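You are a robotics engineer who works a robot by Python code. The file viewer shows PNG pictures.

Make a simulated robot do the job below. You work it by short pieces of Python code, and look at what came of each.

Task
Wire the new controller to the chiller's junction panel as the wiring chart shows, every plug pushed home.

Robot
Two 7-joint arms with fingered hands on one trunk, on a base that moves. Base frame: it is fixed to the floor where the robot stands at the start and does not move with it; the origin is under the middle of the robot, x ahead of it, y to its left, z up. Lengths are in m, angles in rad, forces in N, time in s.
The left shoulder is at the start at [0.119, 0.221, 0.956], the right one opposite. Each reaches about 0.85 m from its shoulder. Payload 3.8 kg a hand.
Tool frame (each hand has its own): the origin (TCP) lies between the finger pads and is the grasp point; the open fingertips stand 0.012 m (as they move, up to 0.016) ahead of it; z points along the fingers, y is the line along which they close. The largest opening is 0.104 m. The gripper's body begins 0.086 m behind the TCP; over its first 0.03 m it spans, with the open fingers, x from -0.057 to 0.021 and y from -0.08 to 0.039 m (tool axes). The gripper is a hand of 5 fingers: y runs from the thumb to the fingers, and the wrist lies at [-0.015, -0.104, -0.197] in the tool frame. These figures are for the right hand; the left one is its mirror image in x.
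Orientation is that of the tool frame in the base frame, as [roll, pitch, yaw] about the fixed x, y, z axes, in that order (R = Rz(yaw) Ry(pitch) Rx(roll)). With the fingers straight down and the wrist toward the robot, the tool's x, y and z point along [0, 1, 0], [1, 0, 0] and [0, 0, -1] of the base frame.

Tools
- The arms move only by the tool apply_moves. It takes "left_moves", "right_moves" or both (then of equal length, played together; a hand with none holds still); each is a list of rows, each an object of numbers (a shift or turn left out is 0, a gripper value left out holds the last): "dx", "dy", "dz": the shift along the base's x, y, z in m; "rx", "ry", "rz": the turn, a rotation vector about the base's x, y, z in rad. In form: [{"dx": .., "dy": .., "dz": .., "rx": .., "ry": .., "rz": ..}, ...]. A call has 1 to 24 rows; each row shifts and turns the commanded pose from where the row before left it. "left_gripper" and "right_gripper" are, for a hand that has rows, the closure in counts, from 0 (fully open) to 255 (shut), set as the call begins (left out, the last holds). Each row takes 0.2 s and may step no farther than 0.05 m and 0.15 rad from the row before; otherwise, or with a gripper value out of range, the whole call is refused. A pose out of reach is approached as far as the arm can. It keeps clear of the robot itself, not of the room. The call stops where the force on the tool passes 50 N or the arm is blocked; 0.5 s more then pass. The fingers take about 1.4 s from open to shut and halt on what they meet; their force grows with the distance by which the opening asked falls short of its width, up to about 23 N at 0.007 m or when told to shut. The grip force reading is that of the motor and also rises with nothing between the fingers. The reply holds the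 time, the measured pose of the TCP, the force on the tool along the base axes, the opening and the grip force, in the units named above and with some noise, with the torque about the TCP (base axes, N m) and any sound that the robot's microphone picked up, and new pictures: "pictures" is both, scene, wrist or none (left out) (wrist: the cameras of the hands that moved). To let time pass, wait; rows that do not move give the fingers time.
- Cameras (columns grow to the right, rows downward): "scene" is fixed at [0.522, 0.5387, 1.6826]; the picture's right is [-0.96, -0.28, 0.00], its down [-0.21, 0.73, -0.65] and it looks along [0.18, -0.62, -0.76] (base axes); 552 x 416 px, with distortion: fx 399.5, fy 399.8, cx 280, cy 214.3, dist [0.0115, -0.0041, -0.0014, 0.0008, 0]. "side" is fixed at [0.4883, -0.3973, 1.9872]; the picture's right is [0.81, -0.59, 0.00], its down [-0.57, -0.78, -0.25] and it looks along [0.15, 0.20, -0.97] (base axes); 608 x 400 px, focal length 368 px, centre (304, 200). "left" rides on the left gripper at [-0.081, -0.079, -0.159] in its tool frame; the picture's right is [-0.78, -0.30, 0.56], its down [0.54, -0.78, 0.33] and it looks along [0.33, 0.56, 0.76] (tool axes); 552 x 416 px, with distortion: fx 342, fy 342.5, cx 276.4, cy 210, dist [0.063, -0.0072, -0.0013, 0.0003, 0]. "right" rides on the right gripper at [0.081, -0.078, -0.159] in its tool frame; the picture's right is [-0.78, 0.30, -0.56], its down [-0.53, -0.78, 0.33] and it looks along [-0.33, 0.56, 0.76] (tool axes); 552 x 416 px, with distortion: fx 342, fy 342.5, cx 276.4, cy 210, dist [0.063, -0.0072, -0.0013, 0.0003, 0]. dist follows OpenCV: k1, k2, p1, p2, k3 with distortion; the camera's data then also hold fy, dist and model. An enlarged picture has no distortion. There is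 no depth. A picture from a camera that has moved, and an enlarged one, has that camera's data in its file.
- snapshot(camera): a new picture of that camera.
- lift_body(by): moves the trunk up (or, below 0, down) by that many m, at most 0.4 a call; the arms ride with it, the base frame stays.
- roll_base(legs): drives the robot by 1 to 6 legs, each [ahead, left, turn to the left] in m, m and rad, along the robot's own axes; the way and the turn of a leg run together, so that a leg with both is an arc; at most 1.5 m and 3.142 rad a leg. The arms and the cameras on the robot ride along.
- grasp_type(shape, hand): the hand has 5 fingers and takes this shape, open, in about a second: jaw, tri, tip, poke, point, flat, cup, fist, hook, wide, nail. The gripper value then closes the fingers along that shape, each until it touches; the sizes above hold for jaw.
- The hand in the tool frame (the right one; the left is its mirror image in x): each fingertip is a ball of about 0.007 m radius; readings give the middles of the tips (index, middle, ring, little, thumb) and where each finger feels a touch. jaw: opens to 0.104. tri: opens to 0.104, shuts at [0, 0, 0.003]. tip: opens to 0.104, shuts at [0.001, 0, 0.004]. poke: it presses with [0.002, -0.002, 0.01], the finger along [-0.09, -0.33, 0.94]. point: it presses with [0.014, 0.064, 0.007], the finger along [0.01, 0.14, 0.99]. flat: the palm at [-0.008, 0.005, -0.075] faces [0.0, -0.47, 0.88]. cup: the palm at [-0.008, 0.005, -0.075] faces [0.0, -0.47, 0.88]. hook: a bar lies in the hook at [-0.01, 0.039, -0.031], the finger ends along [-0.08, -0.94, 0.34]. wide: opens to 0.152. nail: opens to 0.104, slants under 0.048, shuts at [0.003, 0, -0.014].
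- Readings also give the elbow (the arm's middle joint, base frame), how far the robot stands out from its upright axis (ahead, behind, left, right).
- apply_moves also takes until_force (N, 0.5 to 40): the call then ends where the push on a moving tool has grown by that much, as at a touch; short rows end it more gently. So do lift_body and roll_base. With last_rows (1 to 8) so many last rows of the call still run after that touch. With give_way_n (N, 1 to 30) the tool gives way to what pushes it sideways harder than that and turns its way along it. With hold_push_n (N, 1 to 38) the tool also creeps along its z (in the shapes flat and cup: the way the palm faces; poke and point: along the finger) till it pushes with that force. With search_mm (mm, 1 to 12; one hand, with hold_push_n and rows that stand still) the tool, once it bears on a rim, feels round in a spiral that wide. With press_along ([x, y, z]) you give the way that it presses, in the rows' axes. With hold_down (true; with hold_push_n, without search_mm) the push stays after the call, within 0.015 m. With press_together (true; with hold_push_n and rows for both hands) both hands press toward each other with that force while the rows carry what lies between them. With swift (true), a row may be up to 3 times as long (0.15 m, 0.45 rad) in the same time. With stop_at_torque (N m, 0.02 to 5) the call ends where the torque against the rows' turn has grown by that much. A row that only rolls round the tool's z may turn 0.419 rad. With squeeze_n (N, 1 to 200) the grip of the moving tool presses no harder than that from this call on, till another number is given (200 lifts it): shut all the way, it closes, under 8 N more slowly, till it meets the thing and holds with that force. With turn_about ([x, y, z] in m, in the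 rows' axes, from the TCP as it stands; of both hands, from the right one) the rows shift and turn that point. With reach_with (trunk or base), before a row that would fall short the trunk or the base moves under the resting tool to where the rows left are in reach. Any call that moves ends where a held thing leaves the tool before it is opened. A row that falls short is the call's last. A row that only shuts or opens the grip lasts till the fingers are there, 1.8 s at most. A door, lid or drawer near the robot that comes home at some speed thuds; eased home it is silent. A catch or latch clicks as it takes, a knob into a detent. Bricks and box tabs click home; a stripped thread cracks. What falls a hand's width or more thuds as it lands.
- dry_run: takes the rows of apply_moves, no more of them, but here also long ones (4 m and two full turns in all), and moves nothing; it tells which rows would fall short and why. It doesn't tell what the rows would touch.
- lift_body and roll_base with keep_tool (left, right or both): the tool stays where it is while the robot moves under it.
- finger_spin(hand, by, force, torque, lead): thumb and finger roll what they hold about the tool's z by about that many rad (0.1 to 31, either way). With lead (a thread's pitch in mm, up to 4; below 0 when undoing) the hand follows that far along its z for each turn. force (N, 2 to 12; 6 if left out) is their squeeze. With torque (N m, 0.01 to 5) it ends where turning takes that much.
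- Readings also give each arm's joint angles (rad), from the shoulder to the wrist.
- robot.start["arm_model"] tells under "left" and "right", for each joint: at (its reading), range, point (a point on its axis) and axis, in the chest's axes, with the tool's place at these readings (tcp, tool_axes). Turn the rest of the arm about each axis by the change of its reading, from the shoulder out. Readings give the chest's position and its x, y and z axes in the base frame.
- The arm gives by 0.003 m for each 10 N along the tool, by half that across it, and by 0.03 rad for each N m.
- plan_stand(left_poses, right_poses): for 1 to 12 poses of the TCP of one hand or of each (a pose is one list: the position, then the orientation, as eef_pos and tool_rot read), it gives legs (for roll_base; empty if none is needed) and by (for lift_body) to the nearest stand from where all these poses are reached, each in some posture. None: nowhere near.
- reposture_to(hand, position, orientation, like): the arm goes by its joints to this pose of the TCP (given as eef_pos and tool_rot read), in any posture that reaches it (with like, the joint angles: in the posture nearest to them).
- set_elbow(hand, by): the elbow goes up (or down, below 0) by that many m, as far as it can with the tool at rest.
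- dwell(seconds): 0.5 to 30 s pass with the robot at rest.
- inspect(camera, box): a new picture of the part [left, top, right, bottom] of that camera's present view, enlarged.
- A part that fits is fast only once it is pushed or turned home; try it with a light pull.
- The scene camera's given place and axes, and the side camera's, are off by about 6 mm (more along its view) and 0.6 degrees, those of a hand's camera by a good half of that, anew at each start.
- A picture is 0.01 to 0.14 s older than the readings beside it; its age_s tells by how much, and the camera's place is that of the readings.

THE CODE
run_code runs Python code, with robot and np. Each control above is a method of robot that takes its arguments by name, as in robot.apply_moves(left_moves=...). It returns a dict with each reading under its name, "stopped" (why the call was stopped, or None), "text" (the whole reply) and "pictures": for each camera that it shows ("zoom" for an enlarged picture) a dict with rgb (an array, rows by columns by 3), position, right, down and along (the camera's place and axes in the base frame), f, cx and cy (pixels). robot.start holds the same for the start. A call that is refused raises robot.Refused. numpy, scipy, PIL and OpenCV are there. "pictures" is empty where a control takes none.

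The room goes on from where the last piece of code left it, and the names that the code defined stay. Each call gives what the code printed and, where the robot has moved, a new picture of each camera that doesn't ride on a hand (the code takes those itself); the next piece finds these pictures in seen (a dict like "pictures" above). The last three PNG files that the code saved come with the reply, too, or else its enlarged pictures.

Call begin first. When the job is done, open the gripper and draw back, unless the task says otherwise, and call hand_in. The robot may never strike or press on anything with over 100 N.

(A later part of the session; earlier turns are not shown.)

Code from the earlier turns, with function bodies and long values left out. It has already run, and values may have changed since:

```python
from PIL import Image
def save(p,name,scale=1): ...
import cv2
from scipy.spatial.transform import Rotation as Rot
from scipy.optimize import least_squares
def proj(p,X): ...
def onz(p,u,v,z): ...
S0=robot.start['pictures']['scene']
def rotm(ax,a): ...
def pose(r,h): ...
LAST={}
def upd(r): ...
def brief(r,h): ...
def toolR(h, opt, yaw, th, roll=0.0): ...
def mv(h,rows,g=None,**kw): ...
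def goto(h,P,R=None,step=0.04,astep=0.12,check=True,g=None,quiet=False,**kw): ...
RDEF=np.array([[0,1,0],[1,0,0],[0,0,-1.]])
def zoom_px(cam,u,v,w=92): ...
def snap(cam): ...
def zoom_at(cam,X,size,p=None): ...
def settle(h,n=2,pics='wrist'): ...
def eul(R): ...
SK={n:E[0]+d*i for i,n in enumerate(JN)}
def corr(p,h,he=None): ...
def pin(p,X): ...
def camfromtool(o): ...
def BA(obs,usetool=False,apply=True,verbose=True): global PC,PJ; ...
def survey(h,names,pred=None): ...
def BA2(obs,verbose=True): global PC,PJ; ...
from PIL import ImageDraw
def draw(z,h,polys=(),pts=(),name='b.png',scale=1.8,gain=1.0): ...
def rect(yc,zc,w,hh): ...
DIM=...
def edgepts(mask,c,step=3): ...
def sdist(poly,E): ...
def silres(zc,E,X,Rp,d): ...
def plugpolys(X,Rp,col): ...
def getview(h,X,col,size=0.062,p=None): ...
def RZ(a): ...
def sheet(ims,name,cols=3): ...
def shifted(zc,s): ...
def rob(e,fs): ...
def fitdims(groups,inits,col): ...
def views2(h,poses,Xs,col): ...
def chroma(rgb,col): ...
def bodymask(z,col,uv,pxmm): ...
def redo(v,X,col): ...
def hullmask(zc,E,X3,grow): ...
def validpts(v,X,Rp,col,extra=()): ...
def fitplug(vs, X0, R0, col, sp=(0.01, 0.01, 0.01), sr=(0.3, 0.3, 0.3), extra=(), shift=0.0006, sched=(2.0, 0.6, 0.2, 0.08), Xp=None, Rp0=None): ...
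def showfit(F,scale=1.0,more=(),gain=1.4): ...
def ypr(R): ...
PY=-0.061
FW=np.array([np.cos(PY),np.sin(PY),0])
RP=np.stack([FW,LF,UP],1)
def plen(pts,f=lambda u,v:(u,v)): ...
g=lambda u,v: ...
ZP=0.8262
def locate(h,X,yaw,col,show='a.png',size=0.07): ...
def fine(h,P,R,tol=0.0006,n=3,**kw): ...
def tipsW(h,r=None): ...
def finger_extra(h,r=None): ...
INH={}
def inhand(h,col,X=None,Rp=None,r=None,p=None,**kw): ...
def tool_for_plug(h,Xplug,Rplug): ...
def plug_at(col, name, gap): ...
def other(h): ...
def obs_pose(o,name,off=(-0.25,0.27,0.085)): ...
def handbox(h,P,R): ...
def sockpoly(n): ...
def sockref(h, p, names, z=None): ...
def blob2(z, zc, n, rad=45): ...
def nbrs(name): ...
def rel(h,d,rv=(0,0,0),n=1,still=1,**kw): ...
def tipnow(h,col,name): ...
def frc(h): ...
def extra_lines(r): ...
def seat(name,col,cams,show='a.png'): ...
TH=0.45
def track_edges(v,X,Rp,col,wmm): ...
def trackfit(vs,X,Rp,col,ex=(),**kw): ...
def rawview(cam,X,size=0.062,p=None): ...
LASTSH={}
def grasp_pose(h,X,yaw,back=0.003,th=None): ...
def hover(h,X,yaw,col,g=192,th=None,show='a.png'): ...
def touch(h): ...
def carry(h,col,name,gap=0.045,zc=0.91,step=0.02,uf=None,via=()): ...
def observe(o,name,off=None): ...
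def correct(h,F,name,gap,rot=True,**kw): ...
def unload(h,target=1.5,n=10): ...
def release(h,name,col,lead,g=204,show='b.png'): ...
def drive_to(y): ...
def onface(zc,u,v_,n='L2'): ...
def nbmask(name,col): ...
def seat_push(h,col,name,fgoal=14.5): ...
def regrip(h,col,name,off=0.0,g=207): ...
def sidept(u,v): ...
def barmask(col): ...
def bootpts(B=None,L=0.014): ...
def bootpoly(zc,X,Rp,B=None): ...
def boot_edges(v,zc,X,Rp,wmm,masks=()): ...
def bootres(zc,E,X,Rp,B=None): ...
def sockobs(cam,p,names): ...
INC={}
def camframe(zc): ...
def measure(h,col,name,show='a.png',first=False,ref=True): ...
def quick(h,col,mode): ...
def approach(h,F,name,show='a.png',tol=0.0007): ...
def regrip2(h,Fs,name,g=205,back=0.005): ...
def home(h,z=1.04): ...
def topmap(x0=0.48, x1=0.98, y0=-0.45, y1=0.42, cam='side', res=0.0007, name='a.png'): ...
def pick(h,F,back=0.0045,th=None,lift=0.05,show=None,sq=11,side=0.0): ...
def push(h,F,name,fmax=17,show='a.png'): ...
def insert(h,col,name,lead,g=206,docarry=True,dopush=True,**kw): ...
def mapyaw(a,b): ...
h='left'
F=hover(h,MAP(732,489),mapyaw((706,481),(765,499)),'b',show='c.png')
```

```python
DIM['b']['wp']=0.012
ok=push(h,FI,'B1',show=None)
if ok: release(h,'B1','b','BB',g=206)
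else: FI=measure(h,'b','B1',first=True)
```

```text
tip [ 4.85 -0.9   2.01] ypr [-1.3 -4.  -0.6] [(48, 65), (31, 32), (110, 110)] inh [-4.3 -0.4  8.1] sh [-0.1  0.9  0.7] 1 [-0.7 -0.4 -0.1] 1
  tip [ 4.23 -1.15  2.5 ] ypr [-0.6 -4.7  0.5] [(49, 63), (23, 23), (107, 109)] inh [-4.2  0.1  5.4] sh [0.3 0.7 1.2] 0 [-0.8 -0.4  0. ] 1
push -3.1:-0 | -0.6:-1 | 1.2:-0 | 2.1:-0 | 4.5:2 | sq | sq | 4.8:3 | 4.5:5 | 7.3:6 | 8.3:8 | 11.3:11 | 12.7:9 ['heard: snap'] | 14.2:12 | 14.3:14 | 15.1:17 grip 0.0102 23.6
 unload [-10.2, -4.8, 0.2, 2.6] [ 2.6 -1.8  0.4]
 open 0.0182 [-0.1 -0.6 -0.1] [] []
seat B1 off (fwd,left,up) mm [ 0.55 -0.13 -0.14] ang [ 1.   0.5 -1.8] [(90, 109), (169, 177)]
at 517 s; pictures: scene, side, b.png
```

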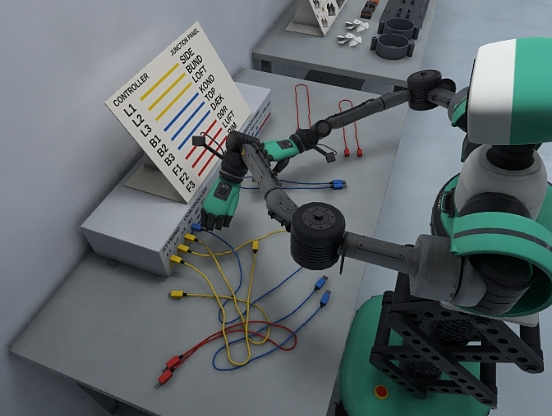

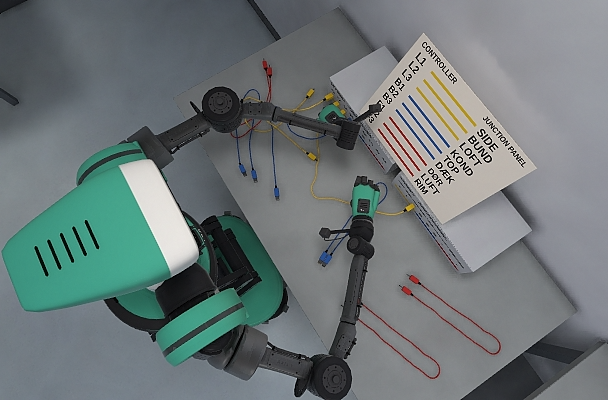

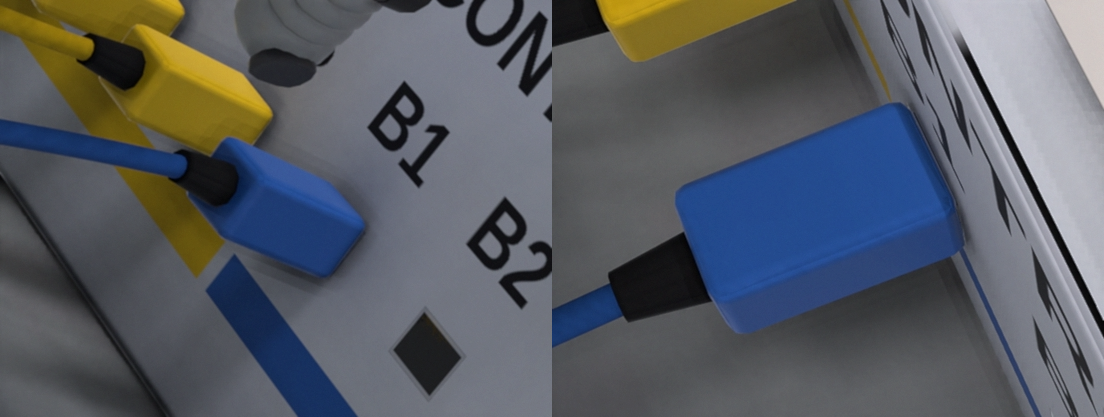

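```python
import inspect as _i
def measure(h,col,name,show='a.png',first=False,ref=True,inside=False):
    o=other(h);r=mv(h,[{},{}],pictures='wrist');ph=r['pictures'][h];po=snap(o);P,R=pose(r,h);Cp,Cr=camframe(corr(ph,h))
    if first or h not in INC: X0=P+R@INH[h][0];R0=R@INH[h][1];sp=np.array([0.002,0.0012,0.0015]);sr=np.array([0.04,0.05,0.08])
    else: X0=Cp+Cr@INC[h][0];R0=Cr@INC[h][1];sp=np.array([0.0006,0.0006,0.0003]);sr=np.array([0.012,0.012,0.03])
    vo=rawview(o,X0,p=po);vh=rawview(h,X0+0.004*R0[:,0],p=ph);fe=finger_extra(h,r)
    So=sockobs(o,po,nbrs(name)) if ref else [];Sh=sockobs(h,ph,nbrs(name)) if ref else []
    exh=[fe[1],(fe[0][0][:6],0.0075)];exo=[fe[1]]+barmask(col)+nbmask(name,col)
    so0=LASTSH.get(o,np.zeros(3));sh0=0.7*LASTSH.get(h,np.zeros(3));x=np.r_[np.zeros(6),sh0,so0];d=DIM[col]
    def get(x): return X0+R0@x[:3],R0@Rot.from_rotvec(x[3:6]).as_matrix()
    def sockres(S,s): 
        return np.concatenate([(pin(shifted(zc,s),SK[n])[0][0]-uv)*pin(zc,SK[n])[1][0]/zc['f']*1000 for n,zc,uv,q in S]+[np.zeros(0)])
    def f(x,fs,Eh,Eo,Eb,raw=False):
        X,Rp=get(x);zo=shifted(vo['zc'],x[9:12]);Xw=X+x[6:9]
        a=[silres(vh['zc'],Eh,X,Rp,d) if len(Eh) else np.zeros(0),silres(zo,Eo,Xw,Rp,d) if len(Eo) else np.zeros(0),bootres(zo,Eb,Xw,Rp) if len(Eb) else np.zeros(0)]
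        if raw: return a
        ins=np.zeros(0)
        if inside: m=Xw+Rp[:,0]*((SK[name]-Xw)@FW)/(Rp[:,0]@FW);ins=(RP.T@(m-SK[name]))[1:]/0.00025
        return np.concatenate([rob(e,fs)/k for e,k in zip(a,(0.35,0.5,0.3))]+[rob(sockres(Sh,x[6:9]),0.5)/0.15,rob(sockres(So,x[9:12]),0.5)/0.08,x[:3]/sp,x[3:6]/sr,(x[6:9]-sh0)/0.0007,(x[9:12]-so0)/0.0007,ins])
    E0=np.zeros((0,2));xs=np.r_[[0.001]*3,[0.05]*3,[0.001]*6]
    x=least_squares(f,x,x_scale=xs,args=(1,E0,E0,E0)).x
    for w,fs in[(2.5,1.0),(1.8,0.5),(1.2,0.25),(0.7,0.15)]:
        X,Rp=get(x);Xw=X+x[6:9];vh['sh']=np.zeros(3);vo['sh']=x[9:12];zo=shifted(vo['zc'],x[9:12])
        track_edges(vh,X,Rp,col,w);Eh=validpts(vh,X,Rp,col,exh) if len(vh['E']) else E0
        track_edges(vo,Xw,Rp,col,min(w,1.5));Eo=validpts(dict(vo,zc=zo),Xw,Rp,col,exo) if len(vo['E']) else E0
        Eb=boot_edges(vo,zo,Xw,Rp,w,masks=[fe[1]])
        s=least_squares(f,x,x_scale=xs,args=(fs,Eh,Eo,Eb),max_nfev=30);x=s.x
    X,Rp=get(x);Xw=X+x[6:9];res=f(x,0,Eh,Eo,Eb,True);LASTSH[h]=x[6:9];LASTSH[o]=x[9:12]
    INC[h]=(Cr.T@(X-Cp),Cr.T@Rp);INH[h]=(R.T@(Xw-P),R.T@Rp)
    vh.update(sh=x[6:9],used=Eh,res=res[0]);vo.update(sh=x[9:12],used=np.r_[Eo,Eb],res=np.r_[res[1],res[2]])
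    F=dict(X=Xw,R=Rp,vs=[vo,vh],col=col,P=P,Rt=R,inl=[(int((np.abs(e)<0.25).sum()),len(e)) for e in(res[2],res[1],res[0])])
    tip=Xw+Rp[:,0]*(d['L']/2+d['Lp']);F['tip']=RP.T@(tip-SK[name]);F['ang']=ypr(RP.T@Rp)
    print('  tip',(F['tip']*1000).round(1),'ypr',np.degrees(F['ang']).round(1),F['inl'],'inh',(INH[h][0]*1000).round(1),len(Sh),len(So))
    if show: sheet(showfit(F,0.85,more=[(sockpoly(n),'red') for n in nbrs(name)]),show)
    return F
def push(h,F,name,fmax=17,show=None):
    col=F['col'];Lp=DIM[col]['Lp']*1000
    if np.linalg.norm(F['tip'][1:])>0.0005 and F['tip'][0]<0: rel(h,RP@np.array([0.0005,-0.7*F['tip'][1],-0.7*F['tip'][2]]),still=1)
    snapd=False;log=[];hard=False
    for i in range(30):
        r=rel(h,0.002*FW,n=2,still=2,until_force=8);t=tipnow(h,col,name)[0];f=frc(h);ex=extra_lines(r)
        log.append(f"{t[0]:.1f}:{-f[0]:.0f}"+(f"({f[1]:.0f},{f[2]:.0f})" if np.abs(f[1:]).max()>2.5 else '')+(' '+str(ex) if ex else ''))
        if any('heard' in e for e in ex): snapd=True;break
        if f[0]<-fmax or (t[0]<2.5 and f[0]<-5) or t[0]>Lp+4 or(r['stopped'] and 'left the tool' in r['stopped']): break
        if not hard and t[0]>3:
            mv(h,[{},{}],g=255,squeeze_n=200);hard=True
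            F=measure(h,col,name,first=True,show=show,inside=True)
            if F['tip'][0]<0.0012 and frc(h)[0]<-3: log.append('on the face');break
            if F['inl'][2][0]>60 and np.abs(F['ang'][:2]).max()>0.05 and F['tip'][0]>0.0015:
                correct(h,F,name,-F['tip'][0],rot=True);log.append('sq')
    if snapd: log+=seat_push(h,col,name,fgoal=min(17,max(14.5,-frc(h)[0]+3)))
    print('push',' | '.join(log),'grip',LAST[h+'_finger_gap'],LAST[h+'_finger_force']);return snapd
def seat(name,col,cams,show='a.png'):
    X=plug_at(col,name,-DIM[col]['Lp']);vs=[]
    for cam in cams:
        p=snap(cam);v=rawview(cam,X,p=p);s,info=sockref(cam,p,[n for n in nbrs(name) if n!=name])
        if s is not None: v['zc']=shifted(v['zc'],s)
        vs.append(v)
    F=trackfit(vs[-1:],X,RP,col,sp=(0.003,0.0007,0.0005),sr=(0.2,0.03,0.05))
    d=RP.T@(F['X']-X);print('seat',name,'off (fwd,left,up) mm',(d*1000).round(2),'ang',np.degrees(ypr(RP.T@F['R'])).round(1),F['inl'])
    if show: sheet([draw(v['z'],v['h'],name=None,scale=0.8,gain=1.4) for v in vs],show)
    return F
r=home('right');r=home('left');r=drive_to(-0.45)
h='left';F=hover(h,MAP(675,307),mapyaw((648,316),(705,301)),'y',show='c.png')
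```

```text
t=526.8 left pos=[0.6588, 0.3042, 1.0404] rot=[3.04, -0.002, 1.712] F=[0.0, 0.4, -0.1] gap=0.0182 ff=0.1 stop=None 
   err 0.0041 0.0034 q [2.424, 1.93, -1.824, 2.231, 1.269, -1.379, 0.494] elbow [0.2555, 0.3913, 1.0776]
base [0.2005, -0.454, -0.066] None []
plug [ 0.7659 -0.0506  0.8268] ypr [-1.3093  0.007  -0.012 ] [(189, 190)]
at 533 s; pictures: scene, side, c.png
```

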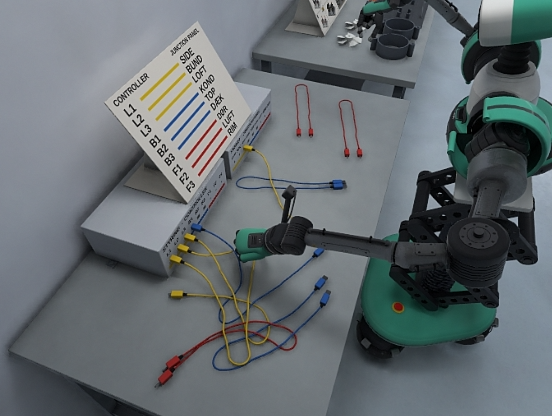

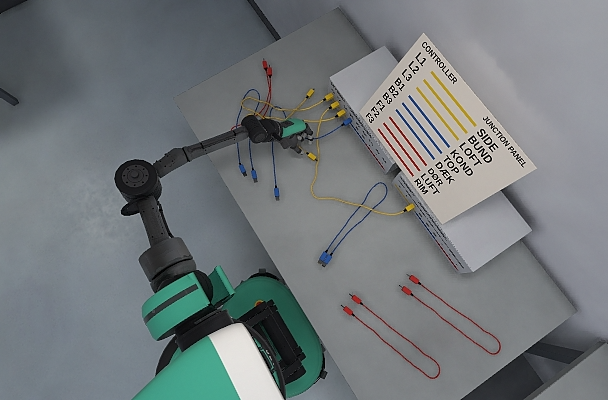

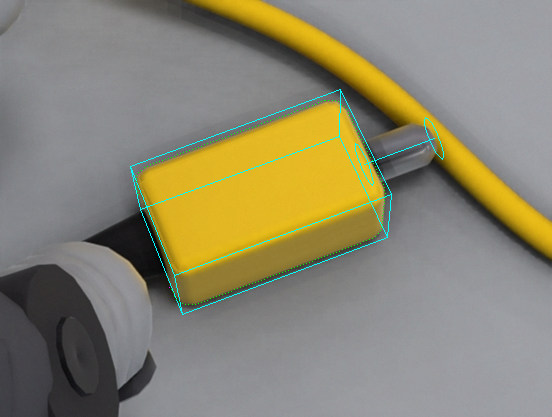

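```python
r=mv(h,[{}],g=200);F2=pick(h,F)
P0,R0=pose(LAST,h);r=goto(h,[0.76,-0.04,0.99],R0,step=0.02,quiet=True)
r=goto(h,[0.78,-0.22,0.98],toolR(h,'A',-0.7,TH),step=0.015,astep=0.08);r=mv(h,[{},{},{}]);print(frc(h))
save(zoom_px('scene',240,290,260),'a.png',1.5)
```

```text
down err [ 1.1 -0.7  2.7] -> [-0.8 -0.  -0.8] [0.0, 0.3, 2.0] ['left_touch: [-, -, -, -, [0.0064, -0.0212, 0.0122]]']
 in hand [-3.5 -3.1  8.7] [-75.    0.7   3.1] [(59, 104)] grip 0.0092 4.9
t=545.1 left pos=[0.761, -0.0398, 0.9776] rot=[3.141, 0.451, 1.831] F=[0.1, -0.3, 1.0] gap=0.0001 ff=3.6 stop=stopped in row 6 (left hand): the held thing left the tool; the commanded pose is now the measured one ['heard: thud', 'stopped in row 6 (left hand): the held thing left the tool; the commanded pose is now the measured one']
   err 0.0124 0.002 q [2.15, 1.616, -1.93, 1.723, 1.641, -0.869, 0.562] elbow [0.3069, 0.0553, 1.1278]
t=548.2 left pos=[0.7806, -0.225, 0.9827] rot=[3.135, 0.451, 2.442] F=[0.0, -0.1, 0.1] gap=0.0001 ff=11.4 stop=None 
   err 0.0057 0.0069 q [2.068, 1.152, -1.908, 2.07, 0.915, -1.326, 2.114] elbow [0.4263, 0.0104, 1.1749]
[ 0.2057 -0.0876 -0.3   ]
at 549 s; pictures: scene, side, a.png
```

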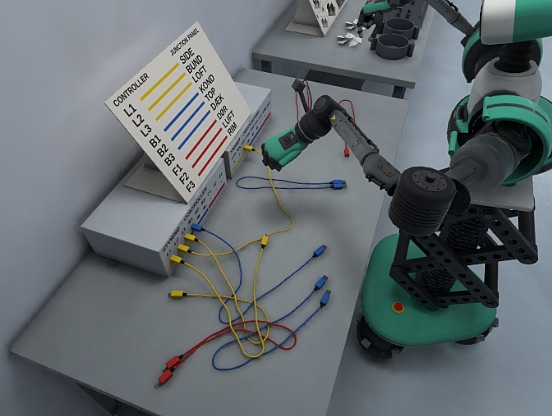

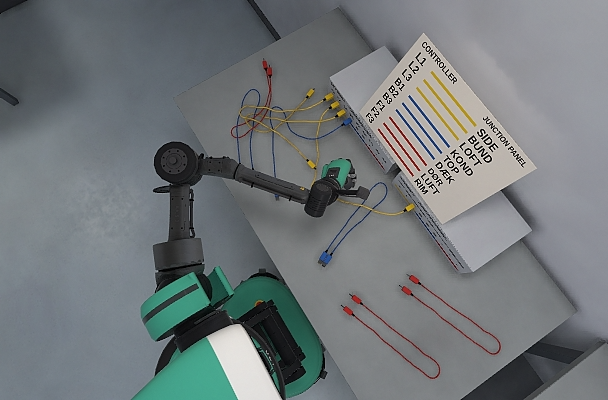

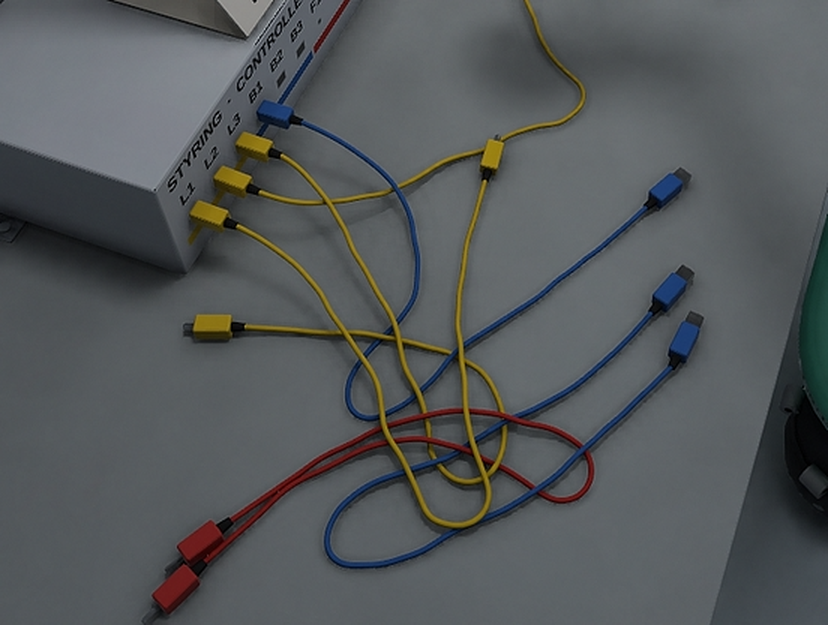

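```python
def scenept(u,v): return onz(S0,u,v,ZP)
print(scenept(264,241),sidept(312,164))
F=hover(h,sidept(312,164),-1.4,'y',g=198,show=None)
v=F['vs'][0];F=fitplug([v],F['X'],F['R'],'y',sp=(0.01,0.01,0.002),sr=(0.15,0.15,0.3));print(F['X'],np.degrees(ypr(F['R'])),F['inl'])
z=zoom_at(h,F['X'],0.11,corr(snap(h),h));draw(z,h,[(a,'cyan') for a in plugpolys(F['X'],F['R'],'y')],name='a.png',scale=1.3,gain=1.4)
```

```text
[ 0.7436 -0.0623  0.8262] [ 0.7486 -0.0747]
plug [ 0.7493 -0.0727  0.826 ] ypr [-1.4753 -0.0039  0.0058] [(106, 197)]
[ 0.7488 -0.0728  0.8264] [-84.8491  -1.4699   6.5226] [(163, 198)]
at 553 s; pictures: scene, side, a.png
```

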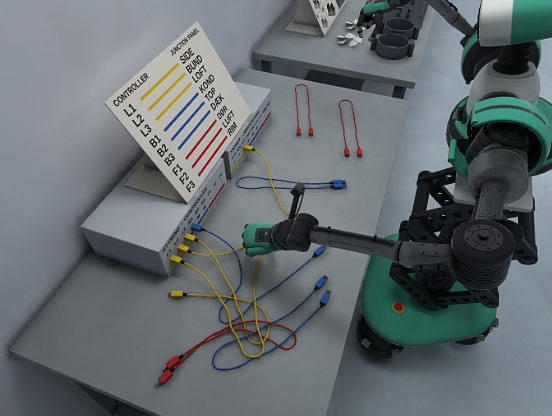

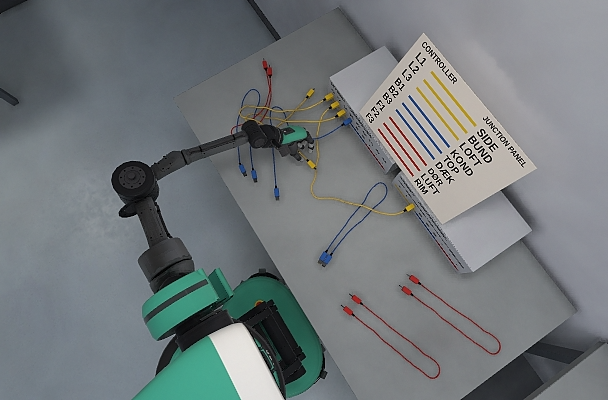

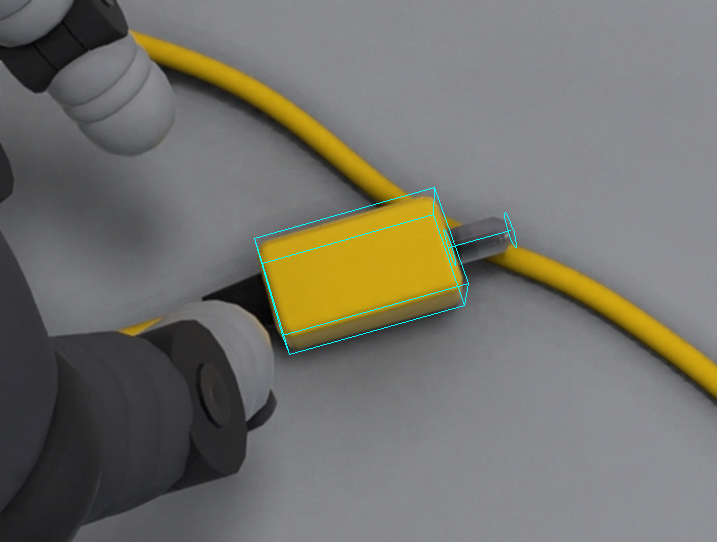

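```python
def ownfit(h,col,sr=(0.06,0.05,0.1)):
    r=mv(h,[{}],pictures='wrist');P,R=pose(r,h);X=P+R@INH[h][0];Rp=R@INH[h][1];v=rawview(h,X+0.004*Rp[:,0],p=r['pictures'][h]);fe=finger_extra(h,r)
    F2=trackfit([v],X,Rp,col,[[fe[1],(fe[0][0][:6],0.0075)]],sp=(0.003,0.001,0.001),sr=sr)
    INH[h]=(R.T@(F2['X']-P),R.T@F2['R']);print(' in hand',(INH[h][0]*1000).round(1),np.degrees(ypr(F2['R'])).round(1),F2['inl'],'grip',r[h+'_finger_gap'],r[h+'_finger_force']);return F2
def pick(h,F,back=0.003,th=None,lift=0.05,show=None,sq=200,side=0.0):
    col=F['col'];yaw=ypr(F['R'])[0];P,R=grasp_pose(h,F['X'],yaw,back,th);P=P+side*np.array([-np.sin(yaw),np.cos(yaw),0])
    goto(h,P+[0,0,0.016],R,step=0.015,quiet=True);e=fine(h,P+[0,0,0.016],R,n=2)
    r=goto(h,P+[0,0,0.001],R,step=0.004,until_force=4,quiet=True);r=mv(h,[{},{}])
    e=pose(LAST,h)[0]-P;log=f' down err {(e*1000).round(1)}'
    if e[2]>0.004 and r[h+'_contact_force'][2]>2: print(log,touch(h));raise RuntimeError('blocked on the way down')
    for i in range(7):
        e=pose(LAST,h)[0]-P
        if (touch(h) and LAST[h+'_contact_force'][2]>1.2) or e[2]<-0.0025: break
        d=np.array([-0.6*e[0],-0.6*e[1],-0.001]) if i==0 else np.array([0,0,-0.0008]);r=rel(h,d,still=2)
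    print(log,'->',((pose(LAST,h)[0]-P)*1000).round(1),LAST[h+'_contact_force'],touch(h))
    if LAST[h+'_contact_force'][2]>4.5: rel(h,[0,0,0.0008])
    r=mv(h,[{}],g=255,squeeze_n=sq);r=mv(h,[{},{},{}])
    P,R=pose(r,h);t=np.array(r[h+'_fingertips']);Xt=R.T@(F['X']-P);Xt[1]=(t[0,1]+t[4,1])/2+0.0005
    INH[h]=(Xt,R.T@RZ(yaw));INC.pop(h,None)
    r=mv(h,[dict(dz=0.004)]*4+[{},{}])
    if r['stopped']: brief(r,h);raise RuntimeError('lift stopped')
    F2=ownfit(h,col);a=ypr(RZ(-yaw)@F2['R']);bad=F2['inl'][0][0]<0.85*F2['inl'][0][1] or np.abs(a).max()>0.14 or LAST[h+'_finger_force']<8
    if show or bad: showfit(F2,1.0)[0].save(show or 'c.png')
    if bad: raise RuntimeError('poor grip')
    r=mv(h,[dict(dz=(lift-0.016)/4)]*4);return F2
F2=pick(h,F,show='c.png')
```

```text
down err [-1.8  0.   0.8] -> [ 1.1 -0.6 -0.4] [-0.5, -0.1, 2.4] ['left_touch: [-, -, -, -, [0.0039, -0.0224, 0.0124]]']
 in hand [-1.9  2.6  4.9] [-83.6  -1.8  -0.9] [(75, 109)] grip 0.0118 10.5
Traceback (most recent call last):
  File "code71", line 27, in <module>
    F2=pick(h,F,show='c.png')
  File "code71", line 25, in pick
    if bad: raise RuntimeError('poor grip')
            ^^^^^^^^^^^^^^^^^^^^^^^^^^^^^^^
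RuntimeError: poor grip
at 562 s; pictures: scene, side, c.png
```

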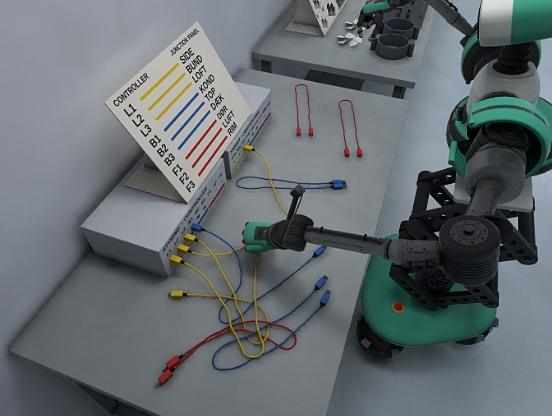

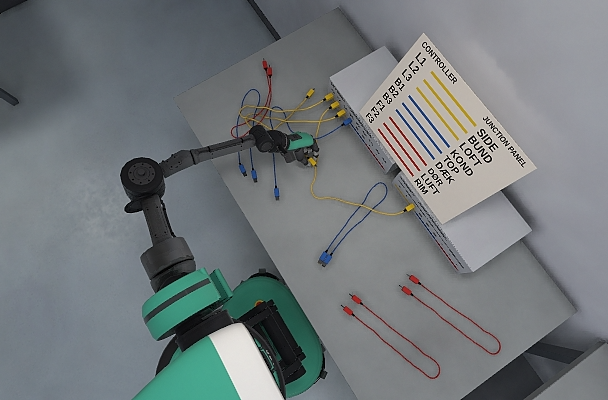

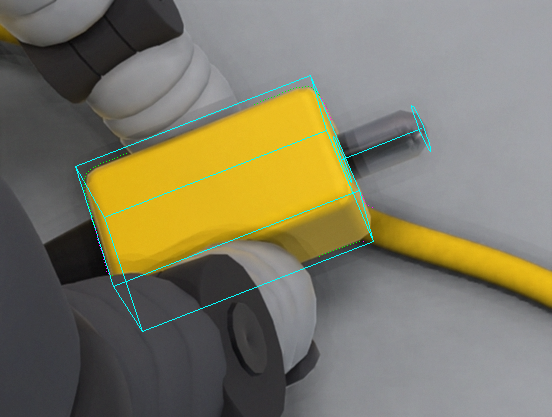

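```python
F2=ownfit(h,'y',sr=(0.2,0.1,0.1));F2=ownfit(h,'y',sr=(0.2,0.1,0.1))
def go(h,P,R=None,**kw):
    r=goto(h,P,R,quiet=True,**{**dict(step=0.015,astep=0.08),**kw})
    if r['stopped']: raise RuntimeError(r['stopped'])
    return r
P0,R0=pose(LAST,h);r=go(h,[0.75,-0.07,0.93],R0);F2=ownfit(h,'y')
r=go(h,[0.78,-0.22,0.94],toolR(h,'A',-0.7,TH));F2=ownfit(h,'y');r=mv(h,[{},{},{}]);print(frc(h))
save(zoom_px('scene',240,290,260),'a.png',1.5)
```

```text
in hand [-2.4  2.4  4.4] [-86.6  -7.9   0.7] [(101, 109)] grip 0.0118 10.4
 in hand [-2.6  2.2  4.1] [-86.9  -8.3   1.2] [(106, 110)] grip 0.0118 10.6
 in hand [-2.5 -0.3  5.5] [-85.8  -7.9   2.6] [(120, 124)] grip 0.0118 10.4
 in hand [-3.1  0.1  5.5] [-40.8  -7.8   2. ] [(113, 125)] grip 0.0118 11.0
[ 0.5052 -0.0693  0.4   ]
at 569 s; pictures: scene, side, a.png
```

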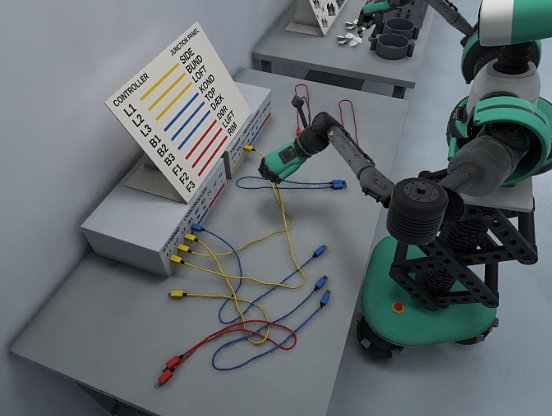

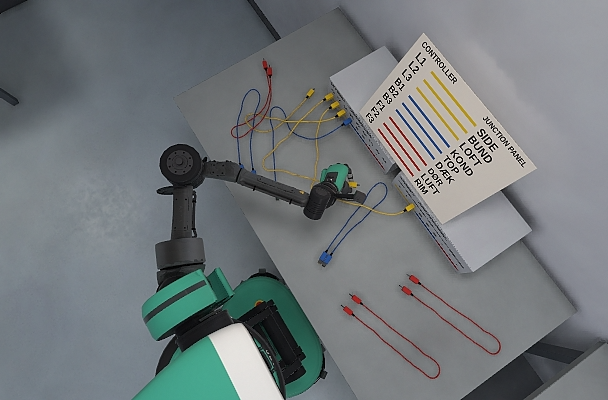

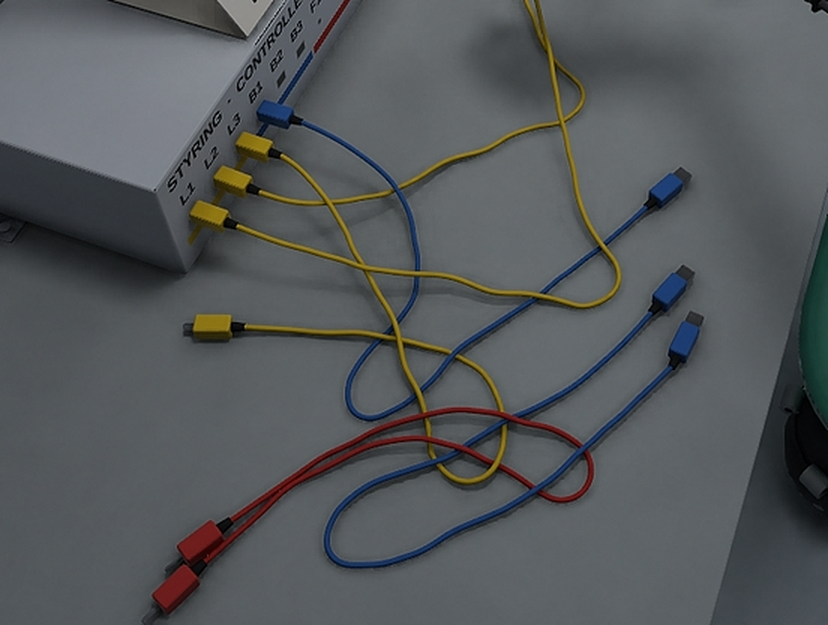

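```python
ok=insert(h,'y','SIDE','Y2',zc=0.93,step=0.015)
```

```text
t=573.3 left pos=[0.834, -0.3378, 0.8747] rot=[-3.112, 0.311, 3.096] F=[-0.1, 0.1, -0.8] gap=0.0132 ff=9.9 stop=None ['left_touch: [[-0.0001, 0.0073, 0.0042], -, -, -, [0.0001, -0.0068, 0.0016]]']
  tip [-56.6  -0.7   1.7] ypr [-1.3 -0.7 -3.4] [(63, 81), (54, 73), (116, 120)] inh [-1.9  1.   4.6] 2 2
  tip [-24.5   1.6  -0.2] ypr [ 1.6 -0.1 -3.7] [(61, 70), (40, 64), (117, 123)] inh [-2.9  1.1  5.6] 2 1
  tip [-12.1  -0.4  -0.3] ypr [ 1.6  0.2 -3.6] [(47, 65), (39, 41), (117, 121)] inh [-1.   0.4  4.5] 0 1
  tip [-3.1  1.6 -0.9] ypr [ 1.6  0.2 -3.5] [(46, 64), (36, 36), (108, 123)] inh [-2.2  1.1  5.1] 0 2
  tip [-3.9 -1.6  0.5] ypr [-0.7 -0.  -3.3] [(48, 66), (37, 37), (112, 125)] inh [-3.   1.3  4.1] 0 0
  tip [-1.6 -0.9 -0.2] ypr [-1.4 -0.4 -3.1] [(51, 66), (36, 36), (113, 123)] inh [-2.3  0.6  5.1] 0 0
  tip [-1.5 -0.1  0.5] ypr [-0.5 -0.6 -3. ] [(47, 66), (37, 37), (110, 121)] inh [-2.5  0.7  5.6] 0 0
  tip [ 4.1 -0.1 -0.1] ypr [-0.5 -0.4 -2.6] [(55, 64), (20, 34), (35, 42)] inh [-1.7  0.   5.6] 0 0
push -0.7:1 | 1.6:3 | 2.2:0 | 4.8:5 | 4.4:6 | 6.0:10 | 6.7:13 | 9.2:9 ['heard: snap'] | 11.4:13 | 11.7:18 grip 0.0112 22.7
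 unload [-9.8, -5.0, 0.2, 1.1] [ 1.1 -2.4 -1. ]
 open 0.0189 [0.9 1.8 0.1] ['left_touch: [-, -, -, -, [0.0011, -0.029, -0.0026]]'] []
seat SIDE off (fwd,left,up) mm [ 0.3  -0.22  0.05] ang [ 0.6  0.3 -1.3] [(232, 233)]
at 607 s; pictures: scene, side, a.png, b.png
```

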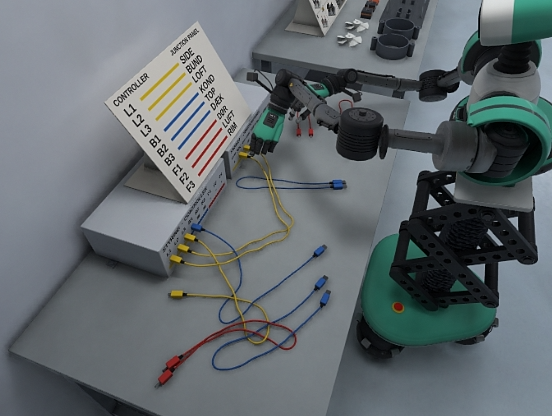

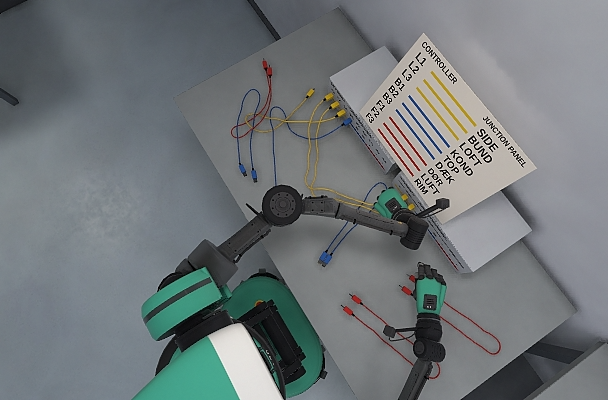

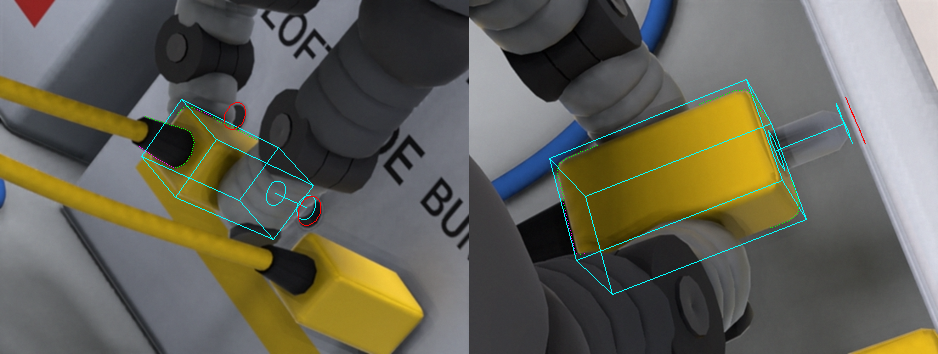

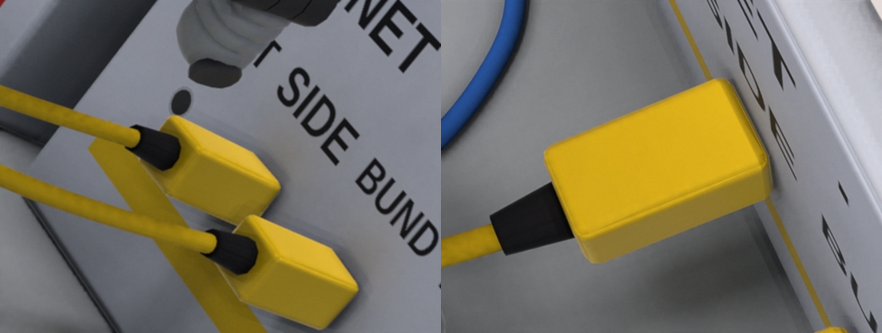

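```python
def home(h,z=1.04,w=0.42):
    s=1 if h=='left' else -1;P0,R0=pose(LAST,h);by=LAST['robot x, y, heading'][1]
    P1=P0.copy();P1[2]=max(P0[2],0.95);P1[0]=min(P0[0],0.80)
    if np.linalg.norm(P1-P0)>0.005: goto(h,P1,R0,quiet=True)
    y=max(by+s*w,-0.78)
    return goto(h,[0.66,y,z],RZ(PY+s*0.2*(abs(y-by)>0.35))@rotm([0,1,0],-0.1)@RDEF,quiet=True)
r=home('right');r=home('left');r=drive_to(-0.05)
topmap(x0=0.5,x1=0.98,y0=-0.2,y1=0.42,res=0.00055)
```

```text
base [0.2234, -0.0484, -0.062] None []
at 617 s; pictures: scene, side, a.png
```

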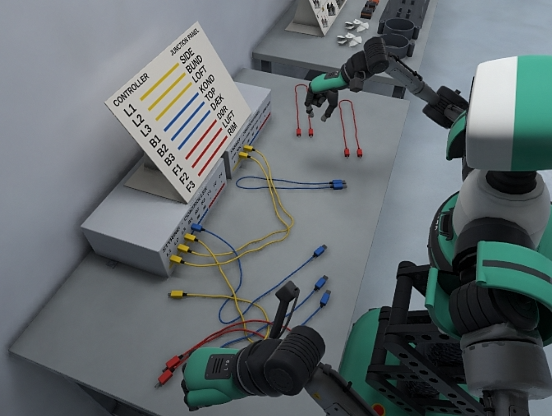

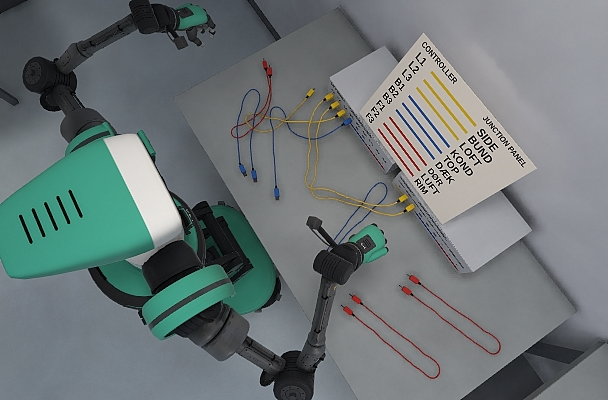

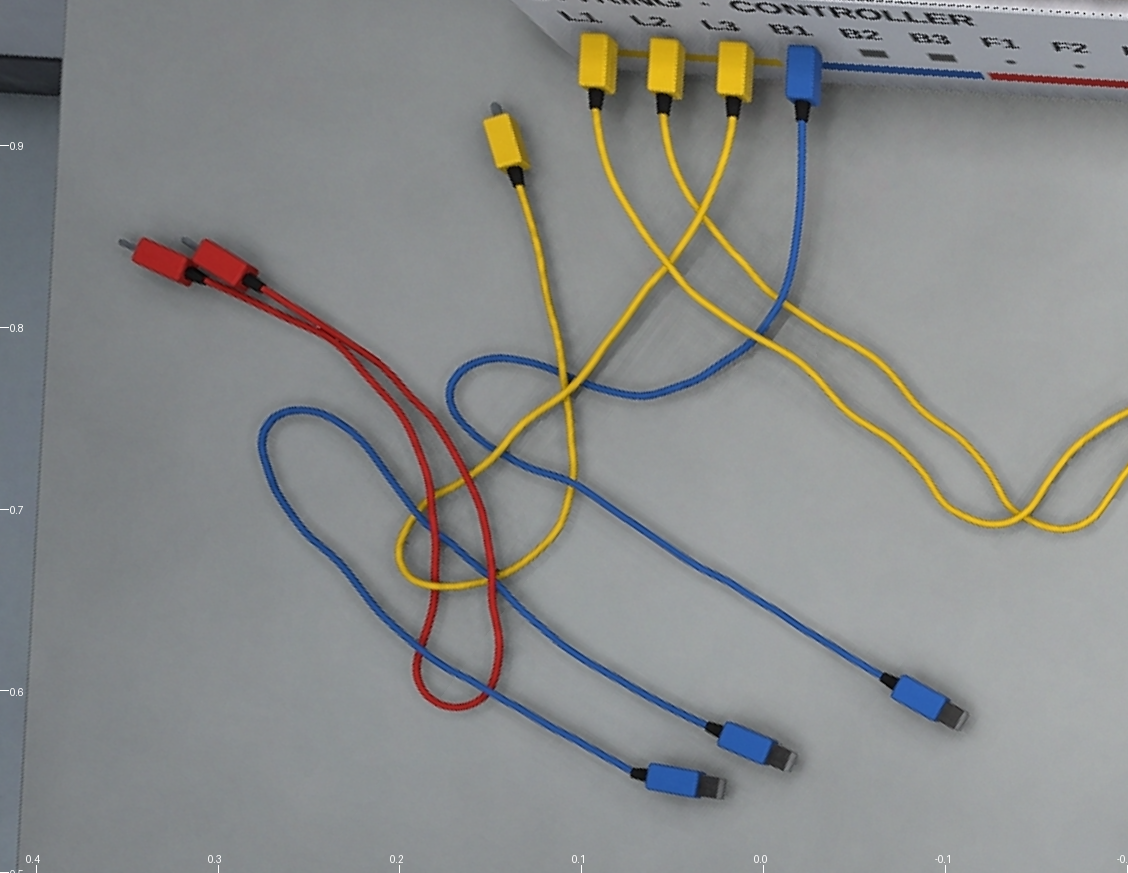

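```python
Xa=MAP(160,260);ya=mapyaw((195,275),(122,243));Xb=MAP(222,263);yb=mapyaw((255,284),(186,242));print(Xa,ya,Xb,yb)
r=home('left',w=0.3);r=drive_to(0.21)
h='right';mv(h,[{}],g=198);P,R=grasp_pose(h,Xa,ya);r=go(h,[0.78,0.15,0.96],R,step=0.04,astep=0.12);r=go(h,P+[0,0,0.055]-0.05*np.array([np.cos(ya),np.sin(ya),0]),R,step=0.03)
r=settle(h);p=r['pictures'][h];z=zoom_at(h,np.r_[Xb,ZP],0.14,corr(p,h));draw(z,h,name='a.png',scale=1.5,gain=1.4)
save(zoom_px('scene',195,358,92),'b.png',1.2)
```

```text
[0.837 0.332] 1.1576674945164964 [0.8354 0.2979] 1.0240074859056496
base [0.2482, 0.2098, -0.056] None []
at 625 s; pictures: scene, side, a.png, b.png
```

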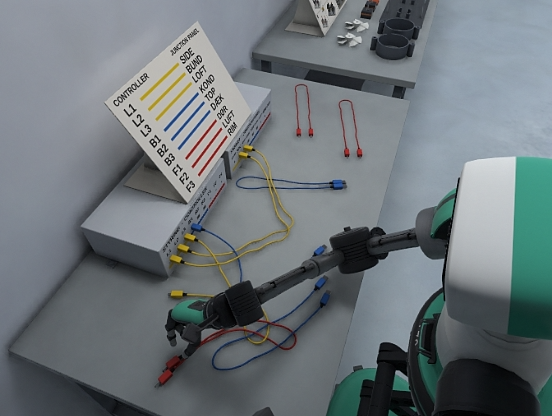

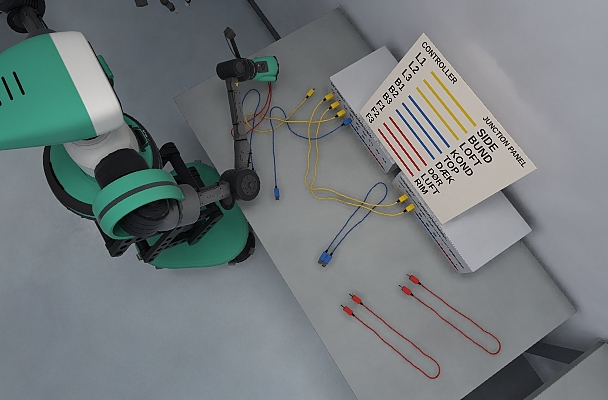

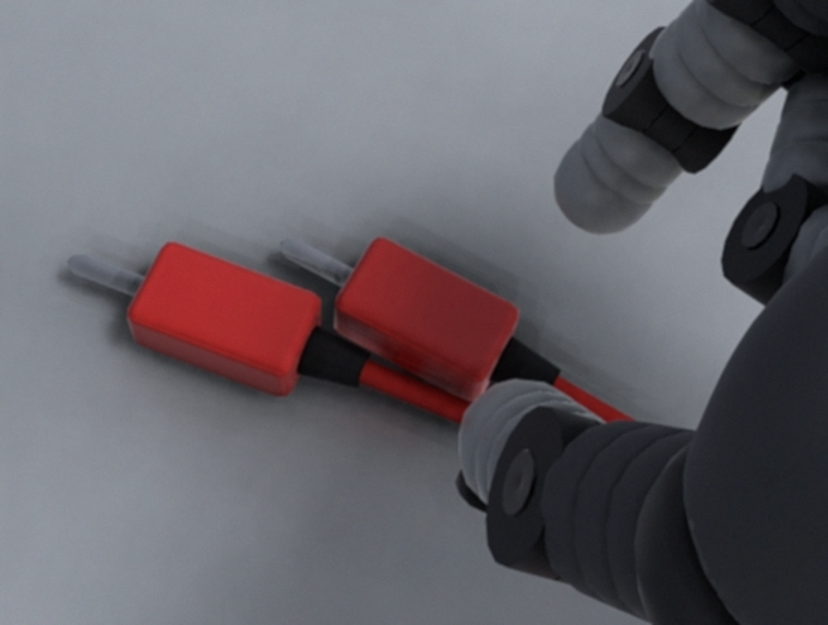

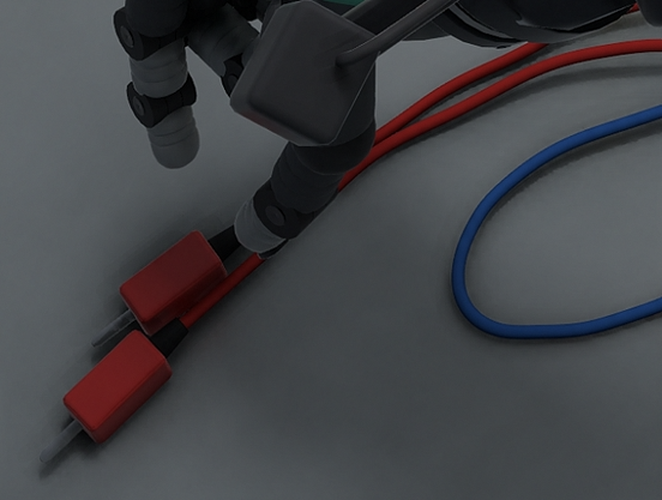

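```python
v=rawview(h,np.r_[Xa,ZP],size=0.07);X1=onz(corr(z,h),215/1.5,318/1.5,ZP);print(X1)
F=trackfit([v],X1,RZ(ya),'r',sp=(0.01,0.01,0.0005),sr=(0.015,0.015,0.5));print(F['X'],ypr(F['R']),F['inl'])
F2=pick(h,F,back=-0.001,show='c.png')
P0,R0=pose(LAST,h);r=go(h,[0.80,0.28,0.92],R0)
save(zoom_px('scene',225,340,170),'b.png',1.3)
```

```text
[0.8366 0.3299 0.8262]
[0.8362 0.328  0.8263] [1.1482 0.001  0.0078] [(208, 211)]
t=626.5 right pos=[0.8353, 0.3296, 0.8452] rot=[3.134, -0.446, 1.153] F=[0.3, 0.3, 0.0] gap=0.0215 ff=0.0 stop=None 
   err 0.0047 0.0081 q [1.052, -0.037, -1.1, 1.367, 0.147, -1.361, 1.635] elbow [0.5262, 0.0088, 0.9583]
 down err [0.1 1.4 1.1] -> [-1.1 -2.  -0.5] [0.6, 0.0, 2.2] ['right_touch: [[-0.0051, 0.0184, 0.0108], -, -, -, [-0.0056, -0.0212, 0.012]]']
 in hand [0.2 0.7 6.7] [68.3 -0.5 -0. ] [(120, 131)] grip 0.0105 11.0
at 638 s; pictures: scene, side, c.png, b.png
```

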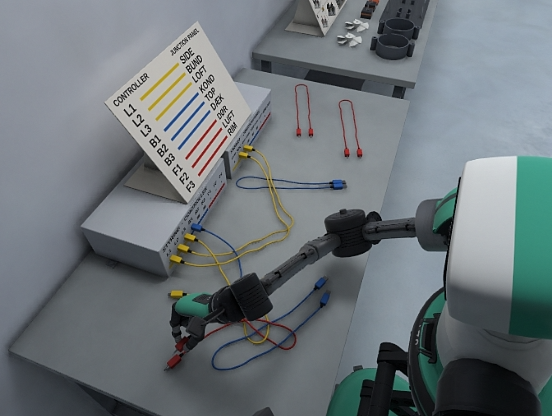

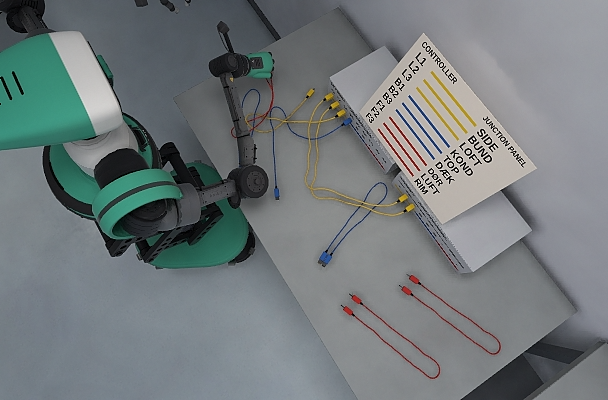

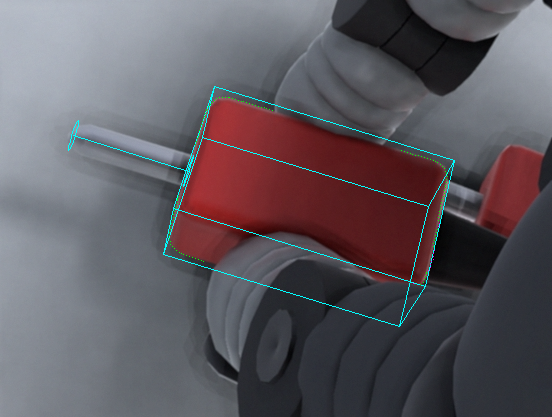

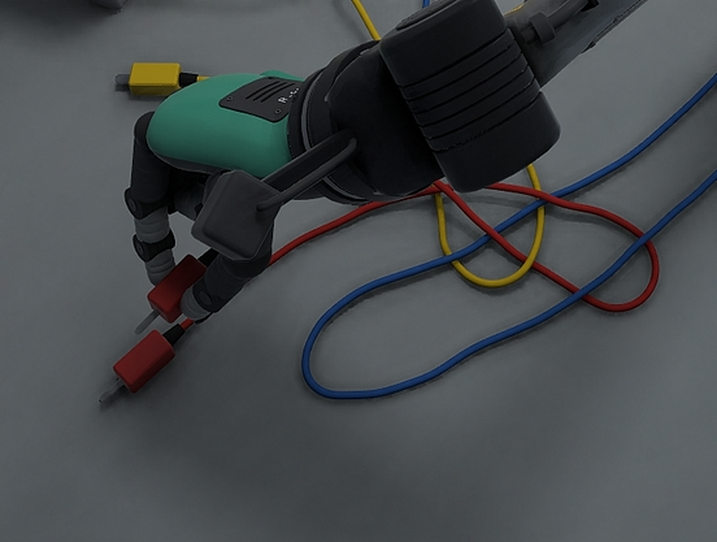

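```python
r=upd(robot.set_elbow(hand=h,by=0.08));print(r['right_elbow'],r['stopped'])
r=go(h,[0.80,0.12,0.95],toolR(h,'A',0.2,TH));r=go(h,[0.80,-0.06,0.94],toolR(h,'A',-0.3,TH));F2=ownfit(h,'r');r=mv(h,[{},{},{}]);print(frc(h),r['right_elbow'],r['right_joint angles'])
save(zoom_px('scene',240,300,250),'b.png',1.5)
```

```text
[0.5646, -0.0759, 1.0543] None
 in hand [ 1.1 -1.5  7.9] [-15.3  -3.2  -1.8] [(112, 134)] grip 0.0097 10.4
[ 0.0815  0.3055 -0.2   ] [0.5287, -0.1843, 1.1361] [1.756, 0.661, -1.656, 1.707, 0.993, -2.011, 2.894]
at 647 s; pictures: scene, side, b.png
```

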